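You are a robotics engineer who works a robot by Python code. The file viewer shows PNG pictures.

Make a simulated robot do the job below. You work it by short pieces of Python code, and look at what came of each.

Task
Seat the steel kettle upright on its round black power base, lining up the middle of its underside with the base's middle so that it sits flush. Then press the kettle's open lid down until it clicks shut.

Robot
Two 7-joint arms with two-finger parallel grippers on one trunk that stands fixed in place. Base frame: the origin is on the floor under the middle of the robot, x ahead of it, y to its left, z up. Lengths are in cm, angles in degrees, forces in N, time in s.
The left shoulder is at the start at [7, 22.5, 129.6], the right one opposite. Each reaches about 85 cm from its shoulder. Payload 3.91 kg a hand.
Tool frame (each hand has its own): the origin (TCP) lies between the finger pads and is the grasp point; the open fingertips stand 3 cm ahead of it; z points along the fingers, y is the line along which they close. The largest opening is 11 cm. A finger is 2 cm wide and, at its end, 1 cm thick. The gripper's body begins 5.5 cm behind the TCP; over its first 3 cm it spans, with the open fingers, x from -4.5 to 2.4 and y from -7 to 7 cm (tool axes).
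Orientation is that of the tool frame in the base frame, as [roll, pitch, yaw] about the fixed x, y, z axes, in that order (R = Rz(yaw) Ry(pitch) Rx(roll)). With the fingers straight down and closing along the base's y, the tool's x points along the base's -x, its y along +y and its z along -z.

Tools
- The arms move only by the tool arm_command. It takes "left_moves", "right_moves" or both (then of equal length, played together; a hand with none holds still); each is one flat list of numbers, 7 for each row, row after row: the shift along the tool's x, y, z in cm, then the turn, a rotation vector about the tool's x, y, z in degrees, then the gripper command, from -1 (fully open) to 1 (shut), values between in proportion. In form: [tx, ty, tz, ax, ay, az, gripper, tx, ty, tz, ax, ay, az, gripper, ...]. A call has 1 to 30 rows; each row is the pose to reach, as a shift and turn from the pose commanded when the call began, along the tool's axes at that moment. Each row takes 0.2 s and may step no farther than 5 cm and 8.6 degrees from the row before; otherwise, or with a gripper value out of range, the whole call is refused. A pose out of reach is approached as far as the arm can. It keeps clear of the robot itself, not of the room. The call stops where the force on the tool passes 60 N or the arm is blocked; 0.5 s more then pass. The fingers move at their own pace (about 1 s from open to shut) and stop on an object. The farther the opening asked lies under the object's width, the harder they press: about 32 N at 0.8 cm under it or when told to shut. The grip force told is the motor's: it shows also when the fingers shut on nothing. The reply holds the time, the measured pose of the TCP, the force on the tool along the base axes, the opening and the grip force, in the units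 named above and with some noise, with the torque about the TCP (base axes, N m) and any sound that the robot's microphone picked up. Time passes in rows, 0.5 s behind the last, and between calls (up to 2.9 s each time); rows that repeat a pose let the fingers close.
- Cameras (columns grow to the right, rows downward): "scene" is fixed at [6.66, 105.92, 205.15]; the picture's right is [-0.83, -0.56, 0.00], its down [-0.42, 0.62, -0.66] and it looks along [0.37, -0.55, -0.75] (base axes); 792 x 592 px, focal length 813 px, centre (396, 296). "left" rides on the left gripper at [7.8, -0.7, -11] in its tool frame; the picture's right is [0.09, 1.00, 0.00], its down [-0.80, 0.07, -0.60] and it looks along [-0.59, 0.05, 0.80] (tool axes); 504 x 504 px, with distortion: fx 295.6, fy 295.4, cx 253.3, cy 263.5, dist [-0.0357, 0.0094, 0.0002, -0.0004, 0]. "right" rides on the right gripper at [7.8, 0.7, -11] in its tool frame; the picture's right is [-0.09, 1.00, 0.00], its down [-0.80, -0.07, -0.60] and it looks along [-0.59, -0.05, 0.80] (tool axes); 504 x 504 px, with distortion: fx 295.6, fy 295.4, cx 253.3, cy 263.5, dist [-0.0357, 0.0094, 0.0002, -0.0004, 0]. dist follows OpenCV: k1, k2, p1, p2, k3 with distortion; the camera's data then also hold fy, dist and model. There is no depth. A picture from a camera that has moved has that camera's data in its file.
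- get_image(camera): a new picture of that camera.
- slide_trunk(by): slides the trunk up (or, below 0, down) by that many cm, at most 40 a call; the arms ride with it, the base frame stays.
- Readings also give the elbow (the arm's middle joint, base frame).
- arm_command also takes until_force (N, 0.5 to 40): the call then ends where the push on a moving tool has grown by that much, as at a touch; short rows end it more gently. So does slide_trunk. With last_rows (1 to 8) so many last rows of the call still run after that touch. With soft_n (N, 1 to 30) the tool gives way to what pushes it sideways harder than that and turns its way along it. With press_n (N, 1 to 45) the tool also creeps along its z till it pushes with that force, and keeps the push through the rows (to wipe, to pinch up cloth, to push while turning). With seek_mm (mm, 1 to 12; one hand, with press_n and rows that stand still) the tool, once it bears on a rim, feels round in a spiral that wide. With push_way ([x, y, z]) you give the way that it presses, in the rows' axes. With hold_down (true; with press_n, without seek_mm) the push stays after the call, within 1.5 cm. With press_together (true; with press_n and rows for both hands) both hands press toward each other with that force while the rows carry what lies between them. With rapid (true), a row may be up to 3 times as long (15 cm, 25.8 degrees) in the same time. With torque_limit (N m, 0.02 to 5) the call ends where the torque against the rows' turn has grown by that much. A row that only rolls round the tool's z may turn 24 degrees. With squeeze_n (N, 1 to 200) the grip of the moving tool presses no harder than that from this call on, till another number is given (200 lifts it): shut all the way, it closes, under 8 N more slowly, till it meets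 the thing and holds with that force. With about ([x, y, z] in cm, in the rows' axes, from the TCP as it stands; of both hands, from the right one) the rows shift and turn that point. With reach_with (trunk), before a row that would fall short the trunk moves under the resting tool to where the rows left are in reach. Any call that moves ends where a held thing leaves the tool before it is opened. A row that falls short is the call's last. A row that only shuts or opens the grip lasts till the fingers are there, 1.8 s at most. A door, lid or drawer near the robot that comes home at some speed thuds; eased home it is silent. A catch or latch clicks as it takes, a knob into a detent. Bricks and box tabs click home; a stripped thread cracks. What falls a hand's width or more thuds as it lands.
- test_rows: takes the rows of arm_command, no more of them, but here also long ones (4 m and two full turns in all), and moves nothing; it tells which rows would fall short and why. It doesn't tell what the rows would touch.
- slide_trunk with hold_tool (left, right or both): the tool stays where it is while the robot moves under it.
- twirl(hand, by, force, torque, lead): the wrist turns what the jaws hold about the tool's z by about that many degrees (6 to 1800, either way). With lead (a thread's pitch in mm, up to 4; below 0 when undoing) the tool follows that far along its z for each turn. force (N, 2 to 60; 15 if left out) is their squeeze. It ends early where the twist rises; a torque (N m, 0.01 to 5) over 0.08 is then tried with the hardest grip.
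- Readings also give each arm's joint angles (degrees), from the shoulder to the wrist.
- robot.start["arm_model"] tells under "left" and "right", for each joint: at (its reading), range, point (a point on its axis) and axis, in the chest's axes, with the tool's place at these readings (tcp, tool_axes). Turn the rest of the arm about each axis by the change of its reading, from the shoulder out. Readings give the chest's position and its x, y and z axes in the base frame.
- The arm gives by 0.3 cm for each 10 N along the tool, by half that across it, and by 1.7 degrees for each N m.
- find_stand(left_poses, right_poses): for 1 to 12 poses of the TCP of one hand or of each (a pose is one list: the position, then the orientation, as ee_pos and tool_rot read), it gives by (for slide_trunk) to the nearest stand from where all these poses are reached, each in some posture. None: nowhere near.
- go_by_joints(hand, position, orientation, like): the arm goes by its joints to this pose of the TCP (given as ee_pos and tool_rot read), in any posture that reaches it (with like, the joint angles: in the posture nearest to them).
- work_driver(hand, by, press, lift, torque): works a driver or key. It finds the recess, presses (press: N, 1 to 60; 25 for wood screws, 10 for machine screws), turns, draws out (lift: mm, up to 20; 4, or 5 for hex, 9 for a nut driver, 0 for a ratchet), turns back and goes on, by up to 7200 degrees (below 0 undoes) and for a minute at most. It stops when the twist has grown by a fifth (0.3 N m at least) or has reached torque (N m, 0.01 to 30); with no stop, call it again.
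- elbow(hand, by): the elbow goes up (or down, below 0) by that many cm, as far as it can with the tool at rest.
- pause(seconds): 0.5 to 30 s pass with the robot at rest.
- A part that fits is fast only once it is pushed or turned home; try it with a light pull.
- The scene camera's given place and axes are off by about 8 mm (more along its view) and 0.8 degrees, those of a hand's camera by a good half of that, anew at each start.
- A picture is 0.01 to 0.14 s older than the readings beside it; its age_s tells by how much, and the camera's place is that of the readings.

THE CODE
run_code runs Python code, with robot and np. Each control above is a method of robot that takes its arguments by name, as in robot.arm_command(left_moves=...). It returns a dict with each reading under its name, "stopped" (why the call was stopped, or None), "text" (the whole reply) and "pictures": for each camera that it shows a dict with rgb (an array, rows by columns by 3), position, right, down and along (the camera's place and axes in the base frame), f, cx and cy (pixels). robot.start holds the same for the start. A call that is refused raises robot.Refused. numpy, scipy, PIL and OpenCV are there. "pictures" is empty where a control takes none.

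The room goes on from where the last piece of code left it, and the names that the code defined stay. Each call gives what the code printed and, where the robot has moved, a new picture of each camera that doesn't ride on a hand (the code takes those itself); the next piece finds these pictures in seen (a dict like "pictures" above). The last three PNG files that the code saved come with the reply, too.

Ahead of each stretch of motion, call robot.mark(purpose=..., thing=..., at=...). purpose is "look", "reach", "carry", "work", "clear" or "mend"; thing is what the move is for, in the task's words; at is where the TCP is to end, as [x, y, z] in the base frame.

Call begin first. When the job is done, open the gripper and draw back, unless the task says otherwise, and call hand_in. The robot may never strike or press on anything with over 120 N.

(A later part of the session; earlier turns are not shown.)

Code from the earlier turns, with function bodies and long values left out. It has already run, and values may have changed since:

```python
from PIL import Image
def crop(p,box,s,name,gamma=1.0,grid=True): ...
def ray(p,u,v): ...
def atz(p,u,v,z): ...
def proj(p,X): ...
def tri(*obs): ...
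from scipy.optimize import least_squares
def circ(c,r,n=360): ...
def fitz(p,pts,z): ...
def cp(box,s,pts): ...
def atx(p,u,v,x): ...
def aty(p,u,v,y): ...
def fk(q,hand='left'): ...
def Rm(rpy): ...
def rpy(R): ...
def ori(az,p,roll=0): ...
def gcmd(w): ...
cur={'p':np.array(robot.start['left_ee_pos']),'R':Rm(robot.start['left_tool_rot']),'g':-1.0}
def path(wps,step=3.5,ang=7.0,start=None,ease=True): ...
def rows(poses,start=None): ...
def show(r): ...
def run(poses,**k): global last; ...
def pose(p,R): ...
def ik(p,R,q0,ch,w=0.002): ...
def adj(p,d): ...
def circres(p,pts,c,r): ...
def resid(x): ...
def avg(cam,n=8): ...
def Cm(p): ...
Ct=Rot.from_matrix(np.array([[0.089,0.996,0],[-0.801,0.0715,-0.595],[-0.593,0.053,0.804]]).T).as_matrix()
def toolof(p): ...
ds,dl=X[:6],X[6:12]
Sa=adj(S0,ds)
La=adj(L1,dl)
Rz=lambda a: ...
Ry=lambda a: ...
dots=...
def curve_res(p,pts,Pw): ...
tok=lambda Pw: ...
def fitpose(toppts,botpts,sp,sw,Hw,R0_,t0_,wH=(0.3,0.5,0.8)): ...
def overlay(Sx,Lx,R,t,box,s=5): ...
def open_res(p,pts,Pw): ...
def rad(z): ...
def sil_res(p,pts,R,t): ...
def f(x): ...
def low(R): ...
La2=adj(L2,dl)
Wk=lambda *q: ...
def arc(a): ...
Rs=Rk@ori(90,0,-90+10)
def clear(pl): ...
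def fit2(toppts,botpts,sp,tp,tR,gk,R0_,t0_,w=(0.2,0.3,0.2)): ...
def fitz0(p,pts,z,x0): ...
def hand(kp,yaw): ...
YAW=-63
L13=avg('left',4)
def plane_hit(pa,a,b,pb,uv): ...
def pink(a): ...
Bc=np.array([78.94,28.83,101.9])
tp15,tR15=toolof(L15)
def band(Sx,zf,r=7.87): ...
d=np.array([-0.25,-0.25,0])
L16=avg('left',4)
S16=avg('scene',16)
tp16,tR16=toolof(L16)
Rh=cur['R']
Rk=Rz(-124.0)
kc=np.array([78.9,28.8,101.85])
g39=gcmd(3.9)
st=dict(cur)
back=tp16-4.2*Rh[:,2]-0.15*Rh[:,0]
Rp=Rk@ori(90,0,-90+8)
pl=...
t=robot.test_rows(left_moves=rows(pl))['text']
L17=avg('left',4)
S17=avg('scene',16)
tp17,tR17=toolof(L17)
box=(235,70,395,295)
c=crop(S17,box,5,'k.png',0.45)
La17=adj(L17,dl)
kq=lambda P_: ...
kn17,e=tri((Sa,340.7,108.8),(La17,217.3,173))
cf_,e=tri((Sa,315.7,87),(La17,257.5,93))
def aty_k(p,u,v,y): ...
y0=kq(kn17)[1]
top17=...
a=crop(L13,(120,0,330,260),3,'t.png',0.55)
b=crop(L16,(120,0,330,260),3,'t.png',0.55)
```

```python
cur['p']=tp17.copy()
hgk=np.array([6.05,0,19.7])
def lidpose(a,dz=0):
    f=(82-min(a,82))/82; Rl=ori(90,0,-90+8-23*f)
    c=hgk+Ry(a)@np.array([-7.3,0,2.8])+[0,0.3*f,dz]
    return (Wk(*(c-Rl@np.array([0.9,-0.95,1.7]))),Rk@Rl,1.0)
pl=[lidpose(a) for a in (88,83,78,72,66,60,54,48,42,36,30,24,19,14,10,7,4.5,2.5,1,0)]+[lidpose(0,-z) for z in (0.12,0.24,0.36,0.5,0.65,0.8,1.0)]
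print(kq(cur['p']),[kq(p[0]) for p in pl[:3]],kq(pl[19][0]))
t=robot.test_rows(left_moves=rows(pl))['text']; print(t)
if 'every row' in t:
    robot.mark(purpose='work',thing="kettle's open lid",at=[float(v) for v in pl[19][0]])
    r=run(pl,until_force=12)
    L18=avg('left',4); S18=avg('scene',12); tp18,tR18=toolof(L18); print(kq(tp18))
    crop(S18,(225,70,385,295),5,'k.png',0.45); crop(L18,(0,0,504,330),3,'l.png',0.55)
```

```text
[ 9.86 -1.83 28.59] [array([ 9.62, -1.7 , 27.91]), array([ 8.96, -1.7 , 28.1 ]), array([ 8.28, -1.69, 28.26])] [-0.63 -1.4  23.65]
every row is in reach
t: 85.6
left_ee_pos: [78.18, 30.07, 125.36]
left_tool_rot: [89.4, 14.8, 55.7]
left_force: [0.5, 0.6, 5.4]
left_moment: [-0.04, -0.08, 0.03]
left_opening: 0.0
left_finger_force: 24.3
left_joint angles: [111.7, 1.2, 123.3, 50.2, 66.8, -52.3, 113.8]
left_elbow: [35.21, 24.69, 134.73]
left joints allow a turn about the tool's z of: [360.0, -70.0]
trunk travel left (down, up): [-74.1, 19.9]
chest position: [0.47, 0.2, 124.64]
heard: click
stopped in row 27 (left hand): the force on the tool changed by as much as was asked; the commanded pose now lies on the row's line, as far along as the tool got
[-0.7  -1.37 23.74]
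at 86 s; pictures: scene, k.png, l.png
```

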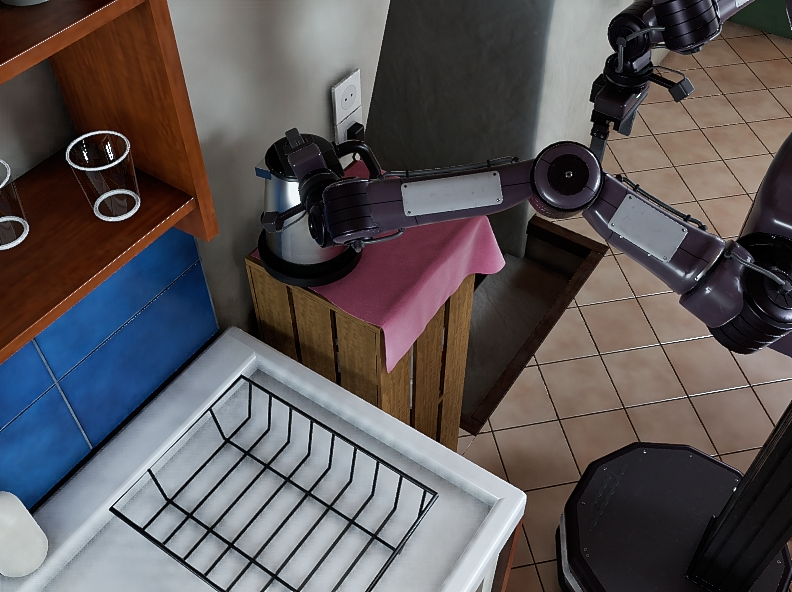

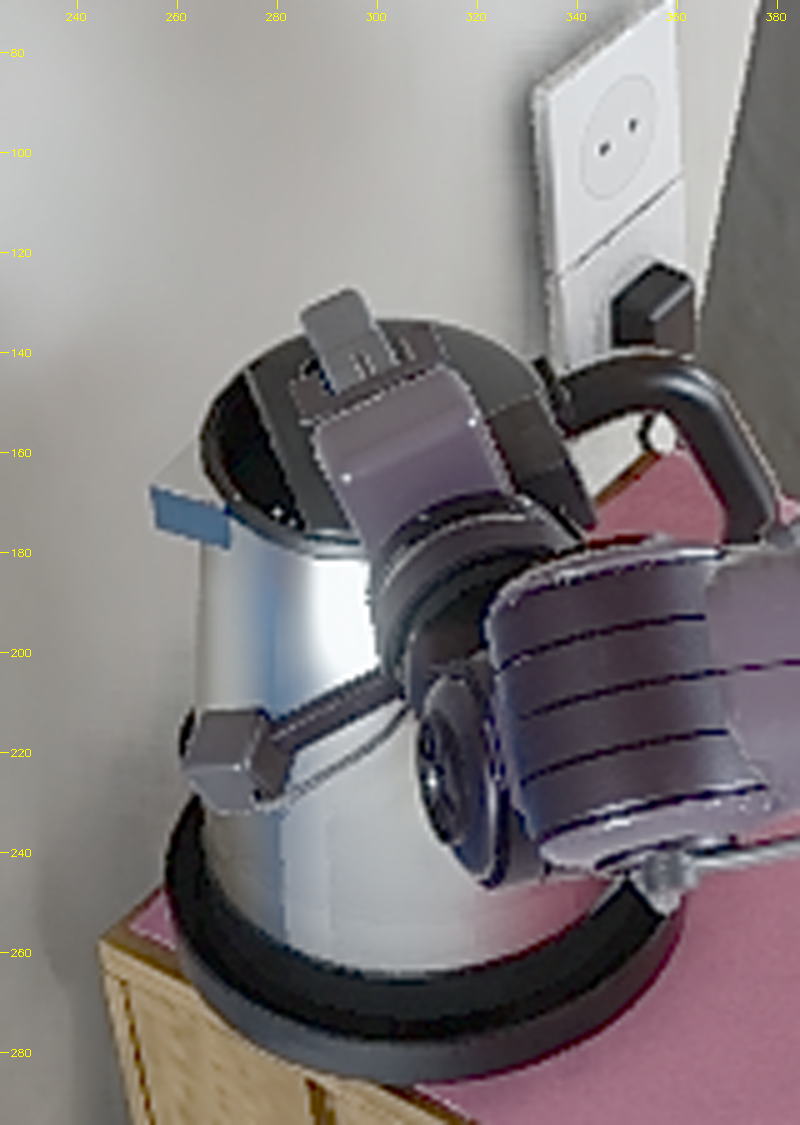

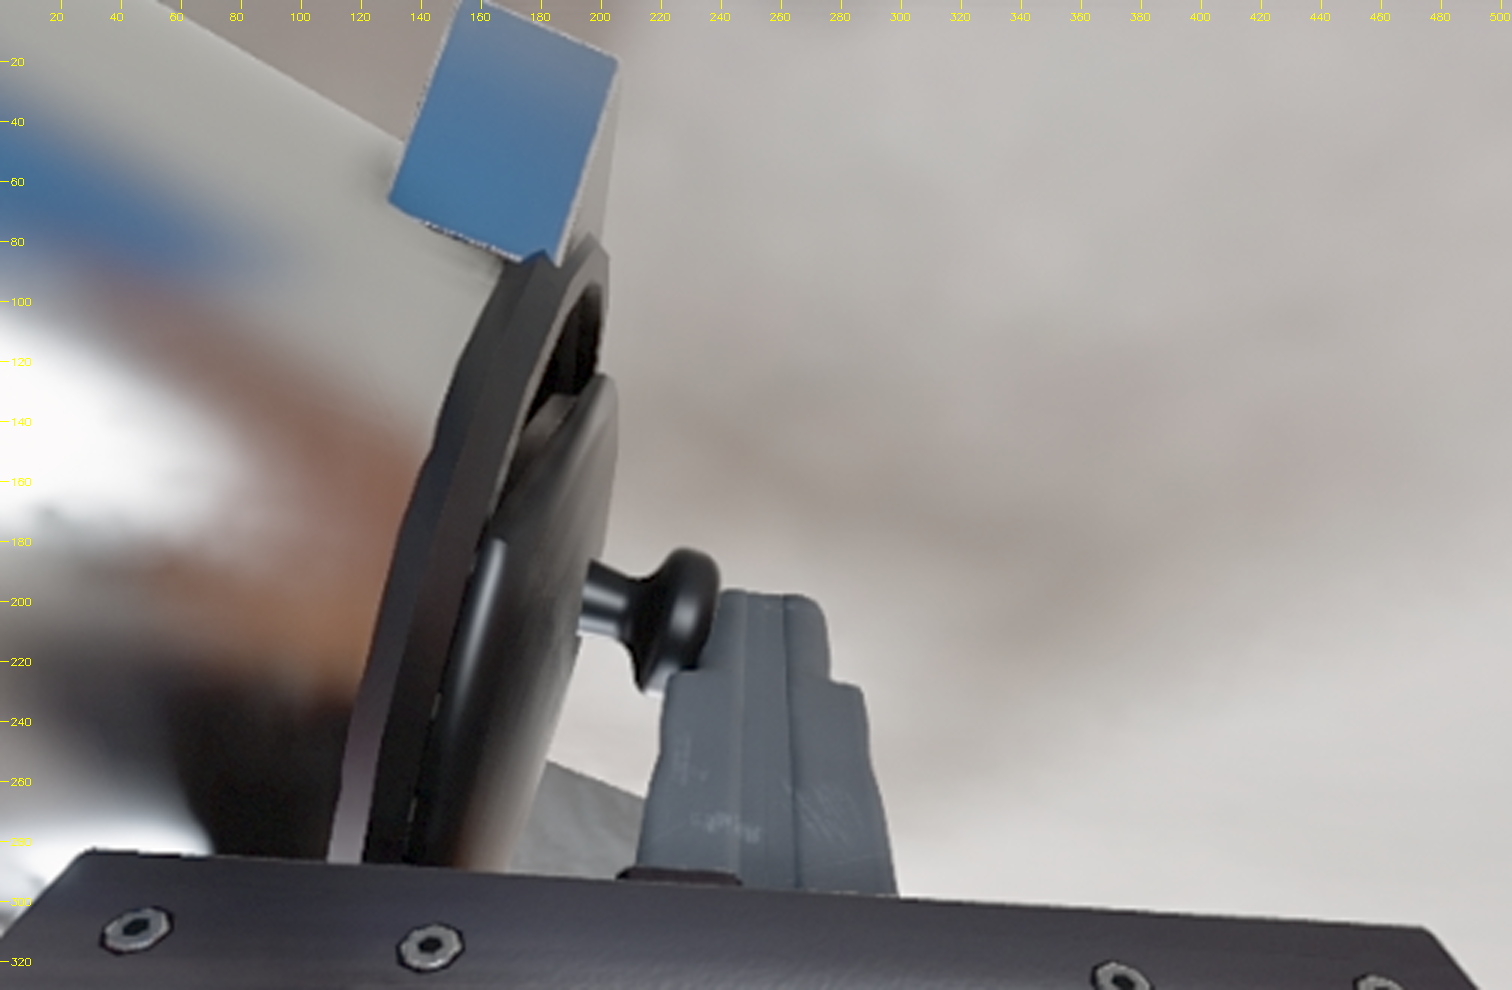

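```python
cur.update(p=tp18.copy(),R=lidpose(0)[1]); Rl=cur['R']
end=np.array([57,34,128.])
pl=path([(tp18+[0,0,2]-0.7*Rl[:,2],Rl,1.0),(tp18+[0,0,3.5]-10*Rl[:,2]+[-1,-2,0],ori(-18,5,-100),0.4),(end,ori(12,15,-90),-1.0)],step=2.5,ang=6)
t=robot.test_rows(left_moves=rows(pl))['text']; print(len(pl),t)
if 'every row' in t:
    robot.mark(purpose='clear',thing='steel kettle',at=[float(v) for v in end])
    r=run(pl)
    L19=avg('left',10); S19=avg('scene',16); La19=adj(L19,dl)
    print('foot',band(S19,Bc[2]+2.6))
    crop(S19,(235,110,395,295),6,'k.png',0.45); crop(L19,(0,0,360,310),4,'l.png',0.5)
```

```text
12 left hand would fall short: row 10, 11, 12 (row 10: the arm would meet the robot's body; short by 2.1 cm and 6.0 degrees; another posture of the arm reaches the last pose; with reach_with the robot looks for a place from which the rows are in reach)
at 86 s; pictures: scene
```

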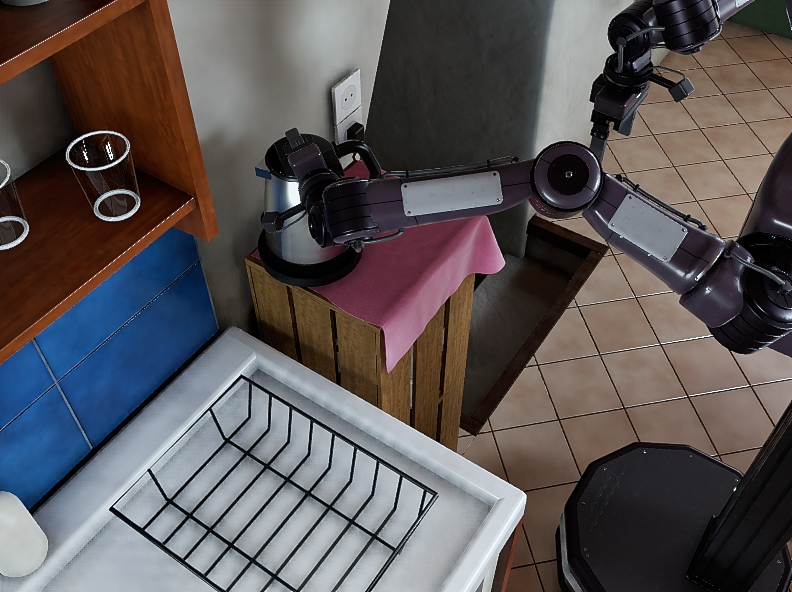

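```python
def camat(p,R):
    q=dict(L18); q['position']=p+R@np.array([7.8,-0.7,-11]); q['right'],q['down'],q['along']=(R@Ct).T; return q
opts={}
for i,(e,az,pt,ro) in enumerate([((58,36,124),0,15,-90),((58,38,122),2,12,-90),((60,37,122),5,15,-90),((57,34,120),-5,10,-90),((56,40,120),0,10,-90),((60,33,122),-2,15,-90)]):
    e=np.array(e,float); R=ori(az,pt,ro)
    pl=path([(tp18+[0,0,2]-0.7*Rl[:,2],Rl,1.0),(tp18+[0,0,2.5]-10*Rl[:,2]+[-1,-1,0],ori(-22,4,-100),0.4),(e,R,-1.0)],step=2.5,ang=6)
    uv=proj(camat(e,R),circ(Bc,9.4,24)); opts[i]=pl
    print(i,uv.min(0),uv.max(0),'in scene',proj(Sa,[e+3*R[:,2],camat(e,R)['position']]).ravel(),clear(pl).min(0),robot.test_rows(left_moves=rows(pl))['text'][:110])
```

```text
0 [67.12 95.68] [162.22 248.77] in scene [364.51 217.36 413.01 273.6 ] [2.41 4.41 1.29] every row is in reach
1 [ 75.88 124.61] [161.88 273.33] in scene [356.49 234.44 408.46 294.88] [2.4  4.43 1.31] every row is in reach
2 [ 70.16 126.96] [166.5  280.66] in scene [349.33 226.79 404.39 279.61] [2.4  4.42 1.3 ] every row is in reach
3 [80.14 55.49] [167.   227.58] in scene [378.98 229.29 419.37 294.37] [2.4  4.42 1.3 ] every row is in reach
4 [102.57 133.74] [172.28 275.09] in scene [360.28 256.28 409.56 323.07] [2.41 4.41 1.29] every row is in reach
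5 [59.2  58.21] [166.17 234.93] in scene [366.12 210.39 409.53 265.18] [2.42 4.4  1.28] every row is in reach
at 86 s; pictures: scene
```

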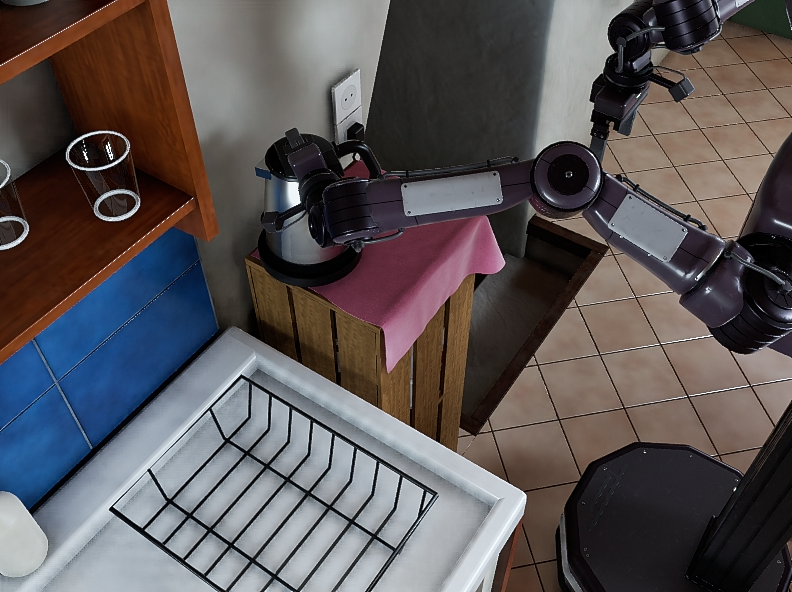

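```python
robot.mark(purpose='clear',thing='steel kettle',at=[57,34,120])
r=run(opts[3])
L19=avg('left',10); S19=avg('scene',16); La19=adj(L19,dl)
print('foot',band(S19,Bc[2]+2.6))
crop(S19,(235,110,395,295),6,'k.png',0.45); c=crop(L19,(40,20,340,290),4,'l.png',0.45,grid=False); Image.fromarray(np.rot90(c)).save('l.png')
```

```text
t: 88.8
left_ee_pos: [56.65, 33.84, 119.42]
left_tool_rot: [99.9, 0.1, 85.1]
left_force: [-0.5, 0.0, -0.2]
left_moment: [0.03, -0.01, 0.01]
left_opening: 11.02
left_finger_force: 0.0
left_joint angles: [139.7, -15.2, 131.4, 123.3, 69.6, -49.4, 67.3]
left_elbow: [26.78, 16.14, 146.34]
left joints allow a turn about the tool's z of: [0.0, -110.0]
trunk travel left (down, up): [-74.1, 19.9]
chest position: [0.38, 0.12, 124.66]
foot [ 1.31 78.9  28.7 ]
at 89 s; pictures: scene, k.png, l.png
```

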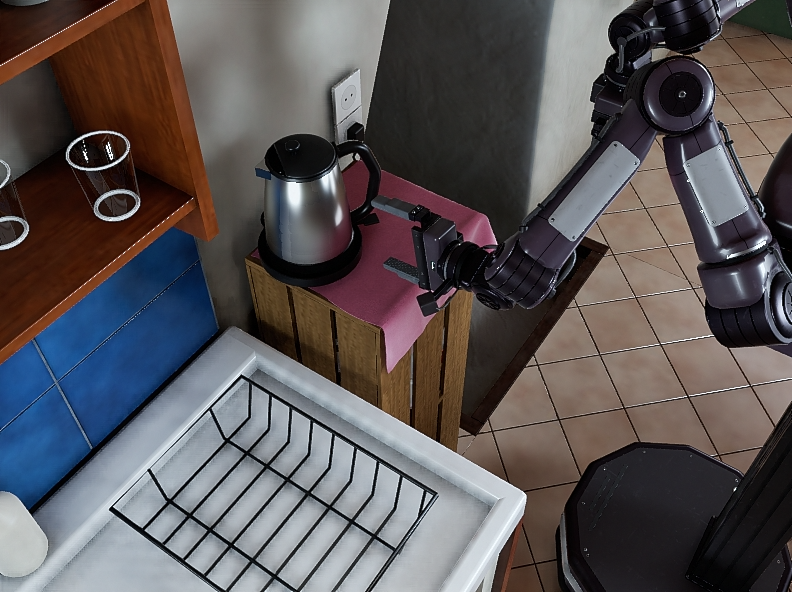

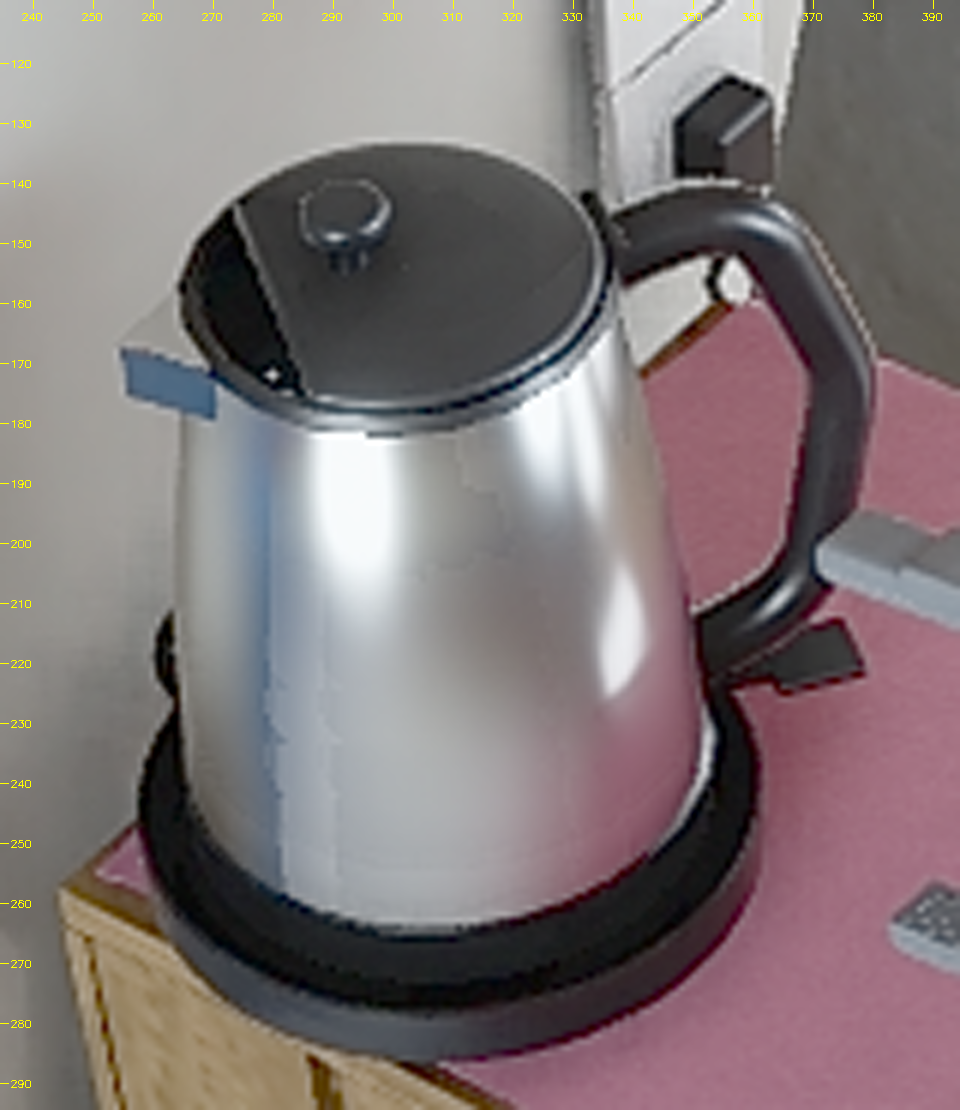

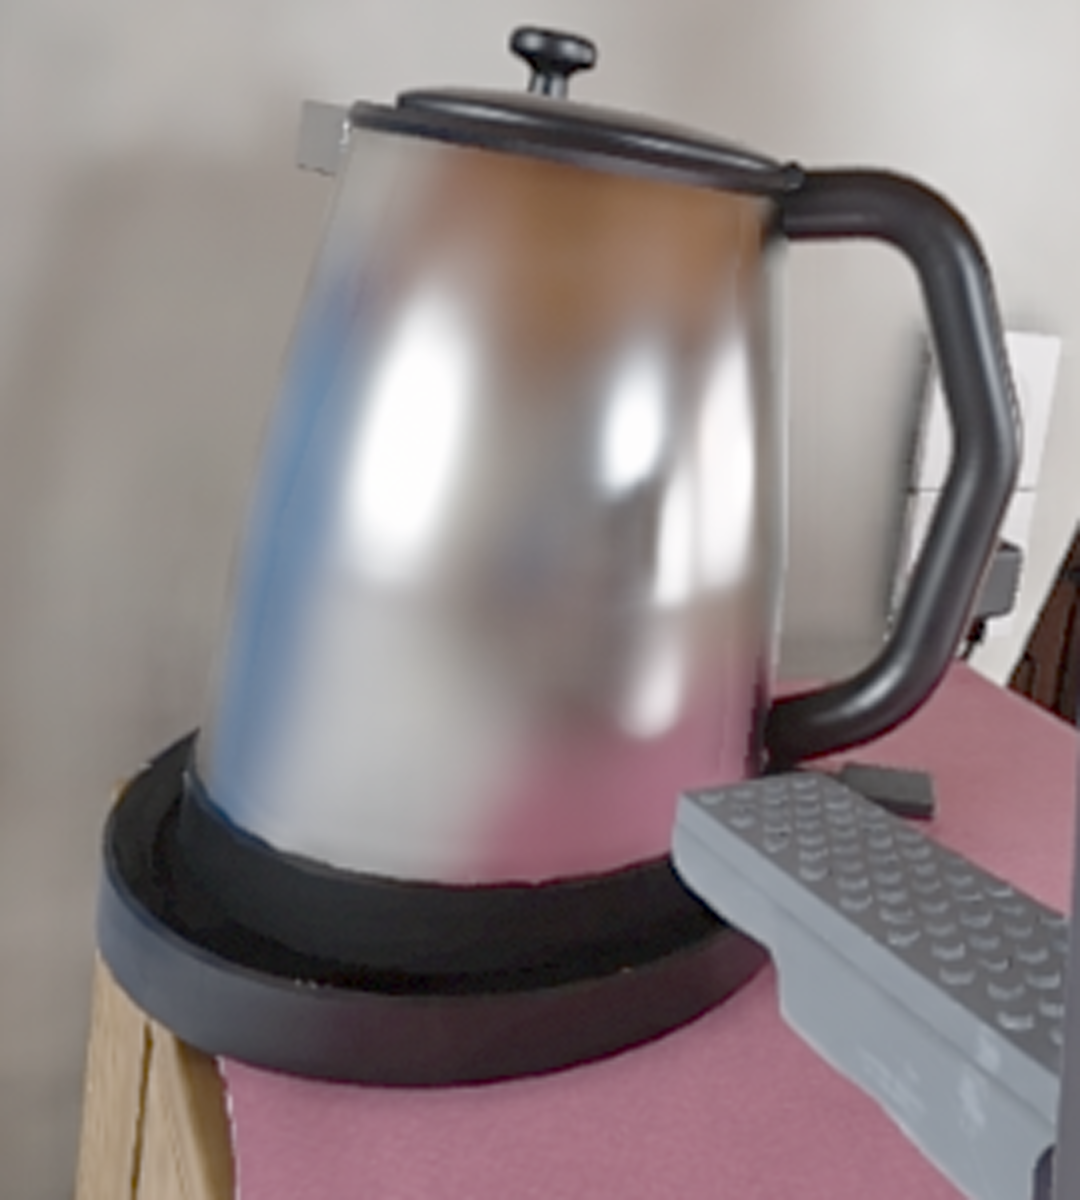

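```python
def unrot(pts): return cp((40,20),4,[(1200-y,x) for x,y in pts])
ringL=unrot([(195,729),(150,765),(115,805),(103,845),(118,885),(165,928),(230,962),(300,984),(380,995),(460,997),(550,990),(630,972),(700,948)])
bandL=unrot([(192,775),(205,798),(240,828),(290,853),(350,873),(420,884),(490,886),(560,881),(620,869),(665,856)])
ringS=cp((235,110),6,[(172,715),(147,760),(139,805),(150,865),(200,940),(290,993),(420,1012),(540,995),(650,945),(730,865),(760,785),(745,720)])
bandS=cp((235,110),6,[(183,770),(196,820),(240,875),(320,917),(420,934),(520,920),(610,880),(680,820),(712,750)])
def fit3(pS,pL,x0):
    s=least_squares(lambda a:np.r_[circres(Sa,pS,a[:3],a[3]),circres(La19,pL,a[:3],a[3])],x0); return s.x,np.abs(s.fun).max()
b_=fit3(ringS,ringL,[79,28.8,102.5,9.2]); k_=fit3(bandS,bandL,[79,28.8,104.4,7.87]); print('base ring',b_,'kettle band',k_,'offset',k_[0][:2]-b_[0][:2])
knf=tri((Sa,292,145.3),(La19,*unrot([(553,48)])[0])); spf=tri((Sa,254.6,167.5),(La19,*unrot([(304,100)])[0])); hgf=tri((Sa,335.5,146),(La19,*unrot([(793,172)])[0])); print(knf,spf,hgf)
u=(hgf[0]-spf[0]); print('spout-hinge',u,np.degrees(np.arctan2(u[1],u[0]))); u/=np.linalg.norm(u); print('top centre',spf[0]+7.7*u,knf[0]+1.2*u)
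sw1=tri((Sa,378,220.3),(La19,*unrot([(934,806)])[0])); sw2=tri((Sa,374.5,212.3),(La19,*unrot([(932,773)])[0])); sw3=tri((Sa,364,223),(La19,*unrot([(868,797)])[0])); print('switch',sw1,sw2,sw3,'below spout now',spf[0][2]-sw1[0][2],'at start',102.85-85.83)
print('switch at start',tri((La,270.3,243.5),(La2,265,232.5)),tri((La,249,243),(La2,235,233)))
c=crop(L19,(60,35,170,270),6,'l.png',0.33,grid=False); dots(c,La19,circ(b_[0][:3],b_[0][3],60),(60,35),6,(0,255,0),1); dots(c,La19,circ((*b_[0][:2],k_[0][2]),k_[0][3],60),(60,35),6,(255,0,0),1); Image.fromarray(np.rot90(c)).save('l.png')
```

```text
base ring (array([ 79.11,  28.83, 102.48,   9.28]), np.float64(1.071343682312127)) kettle band (array([ 79.16,  28.61, 104.23,   7.9 ]), np.float64(0.7685154061402387)) offset [ 0.05 -0.22]
(array([ 79.83,  29.64, 124.05]), [0.11, 0.11]) (array([ 83.55,  34.91, 121.44]), [0.04, 0.04]) (array([ 75.75,  23.81, 121.86]), [0.2, 0.2])
spout-hinge [ -7.8  -11.1    0.43] -125.10990402597626
top centre [ 79.12  28.62 121.68] [ 79.14  28.66 124.09]
switch (array([ 70.6 ,  19.21, 104.4 ]), [0.05, 0.05]) (array([ 72.41,  17.78, 104.32]), [0.02, 0.02]) (array([ 72.65,  20.35, 103.78]), [0.34, 0.34]) below spout now 17.035125555351826 at start 17.019999999999996
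switch at start (array([62.93, 65.81, 86.33]), [0.18, 0.18]) (array([60.28, 65.66, 86.45]), [0.11, 0.11])
at 89 s; pictures: l.png
```

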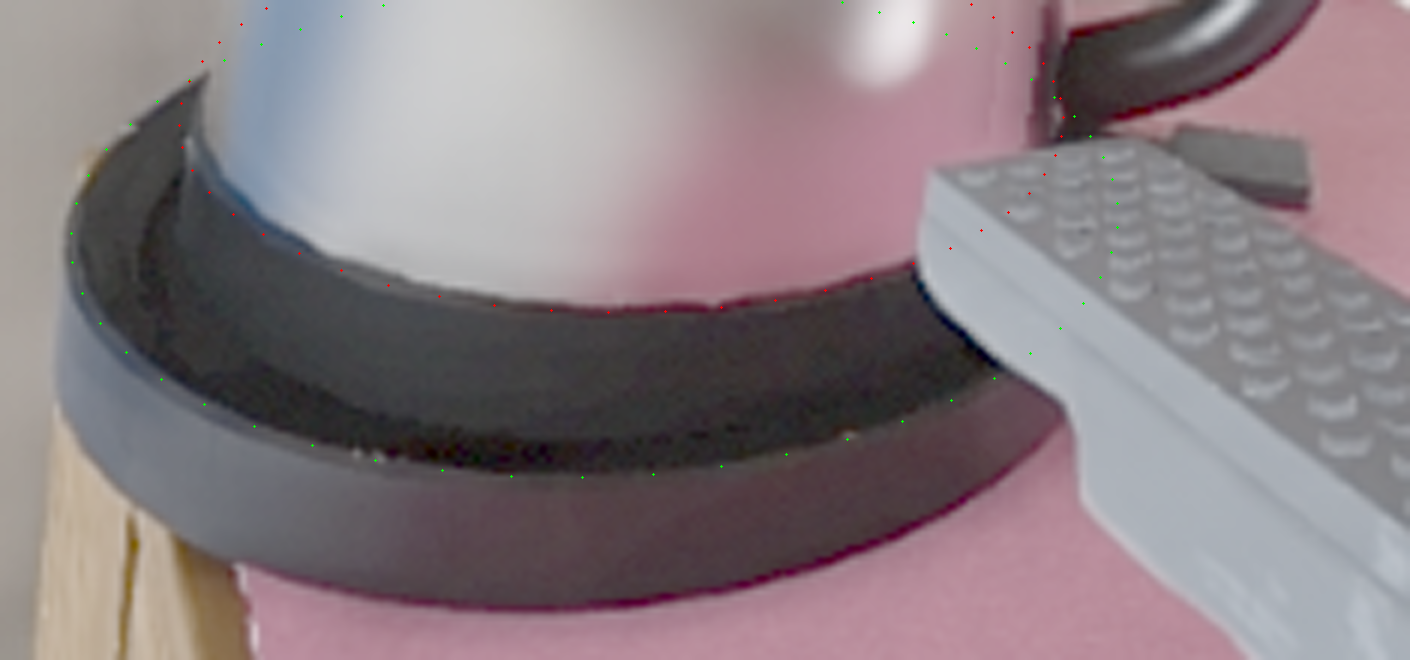

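Request:
hand_in()

```text
Handed in.
```

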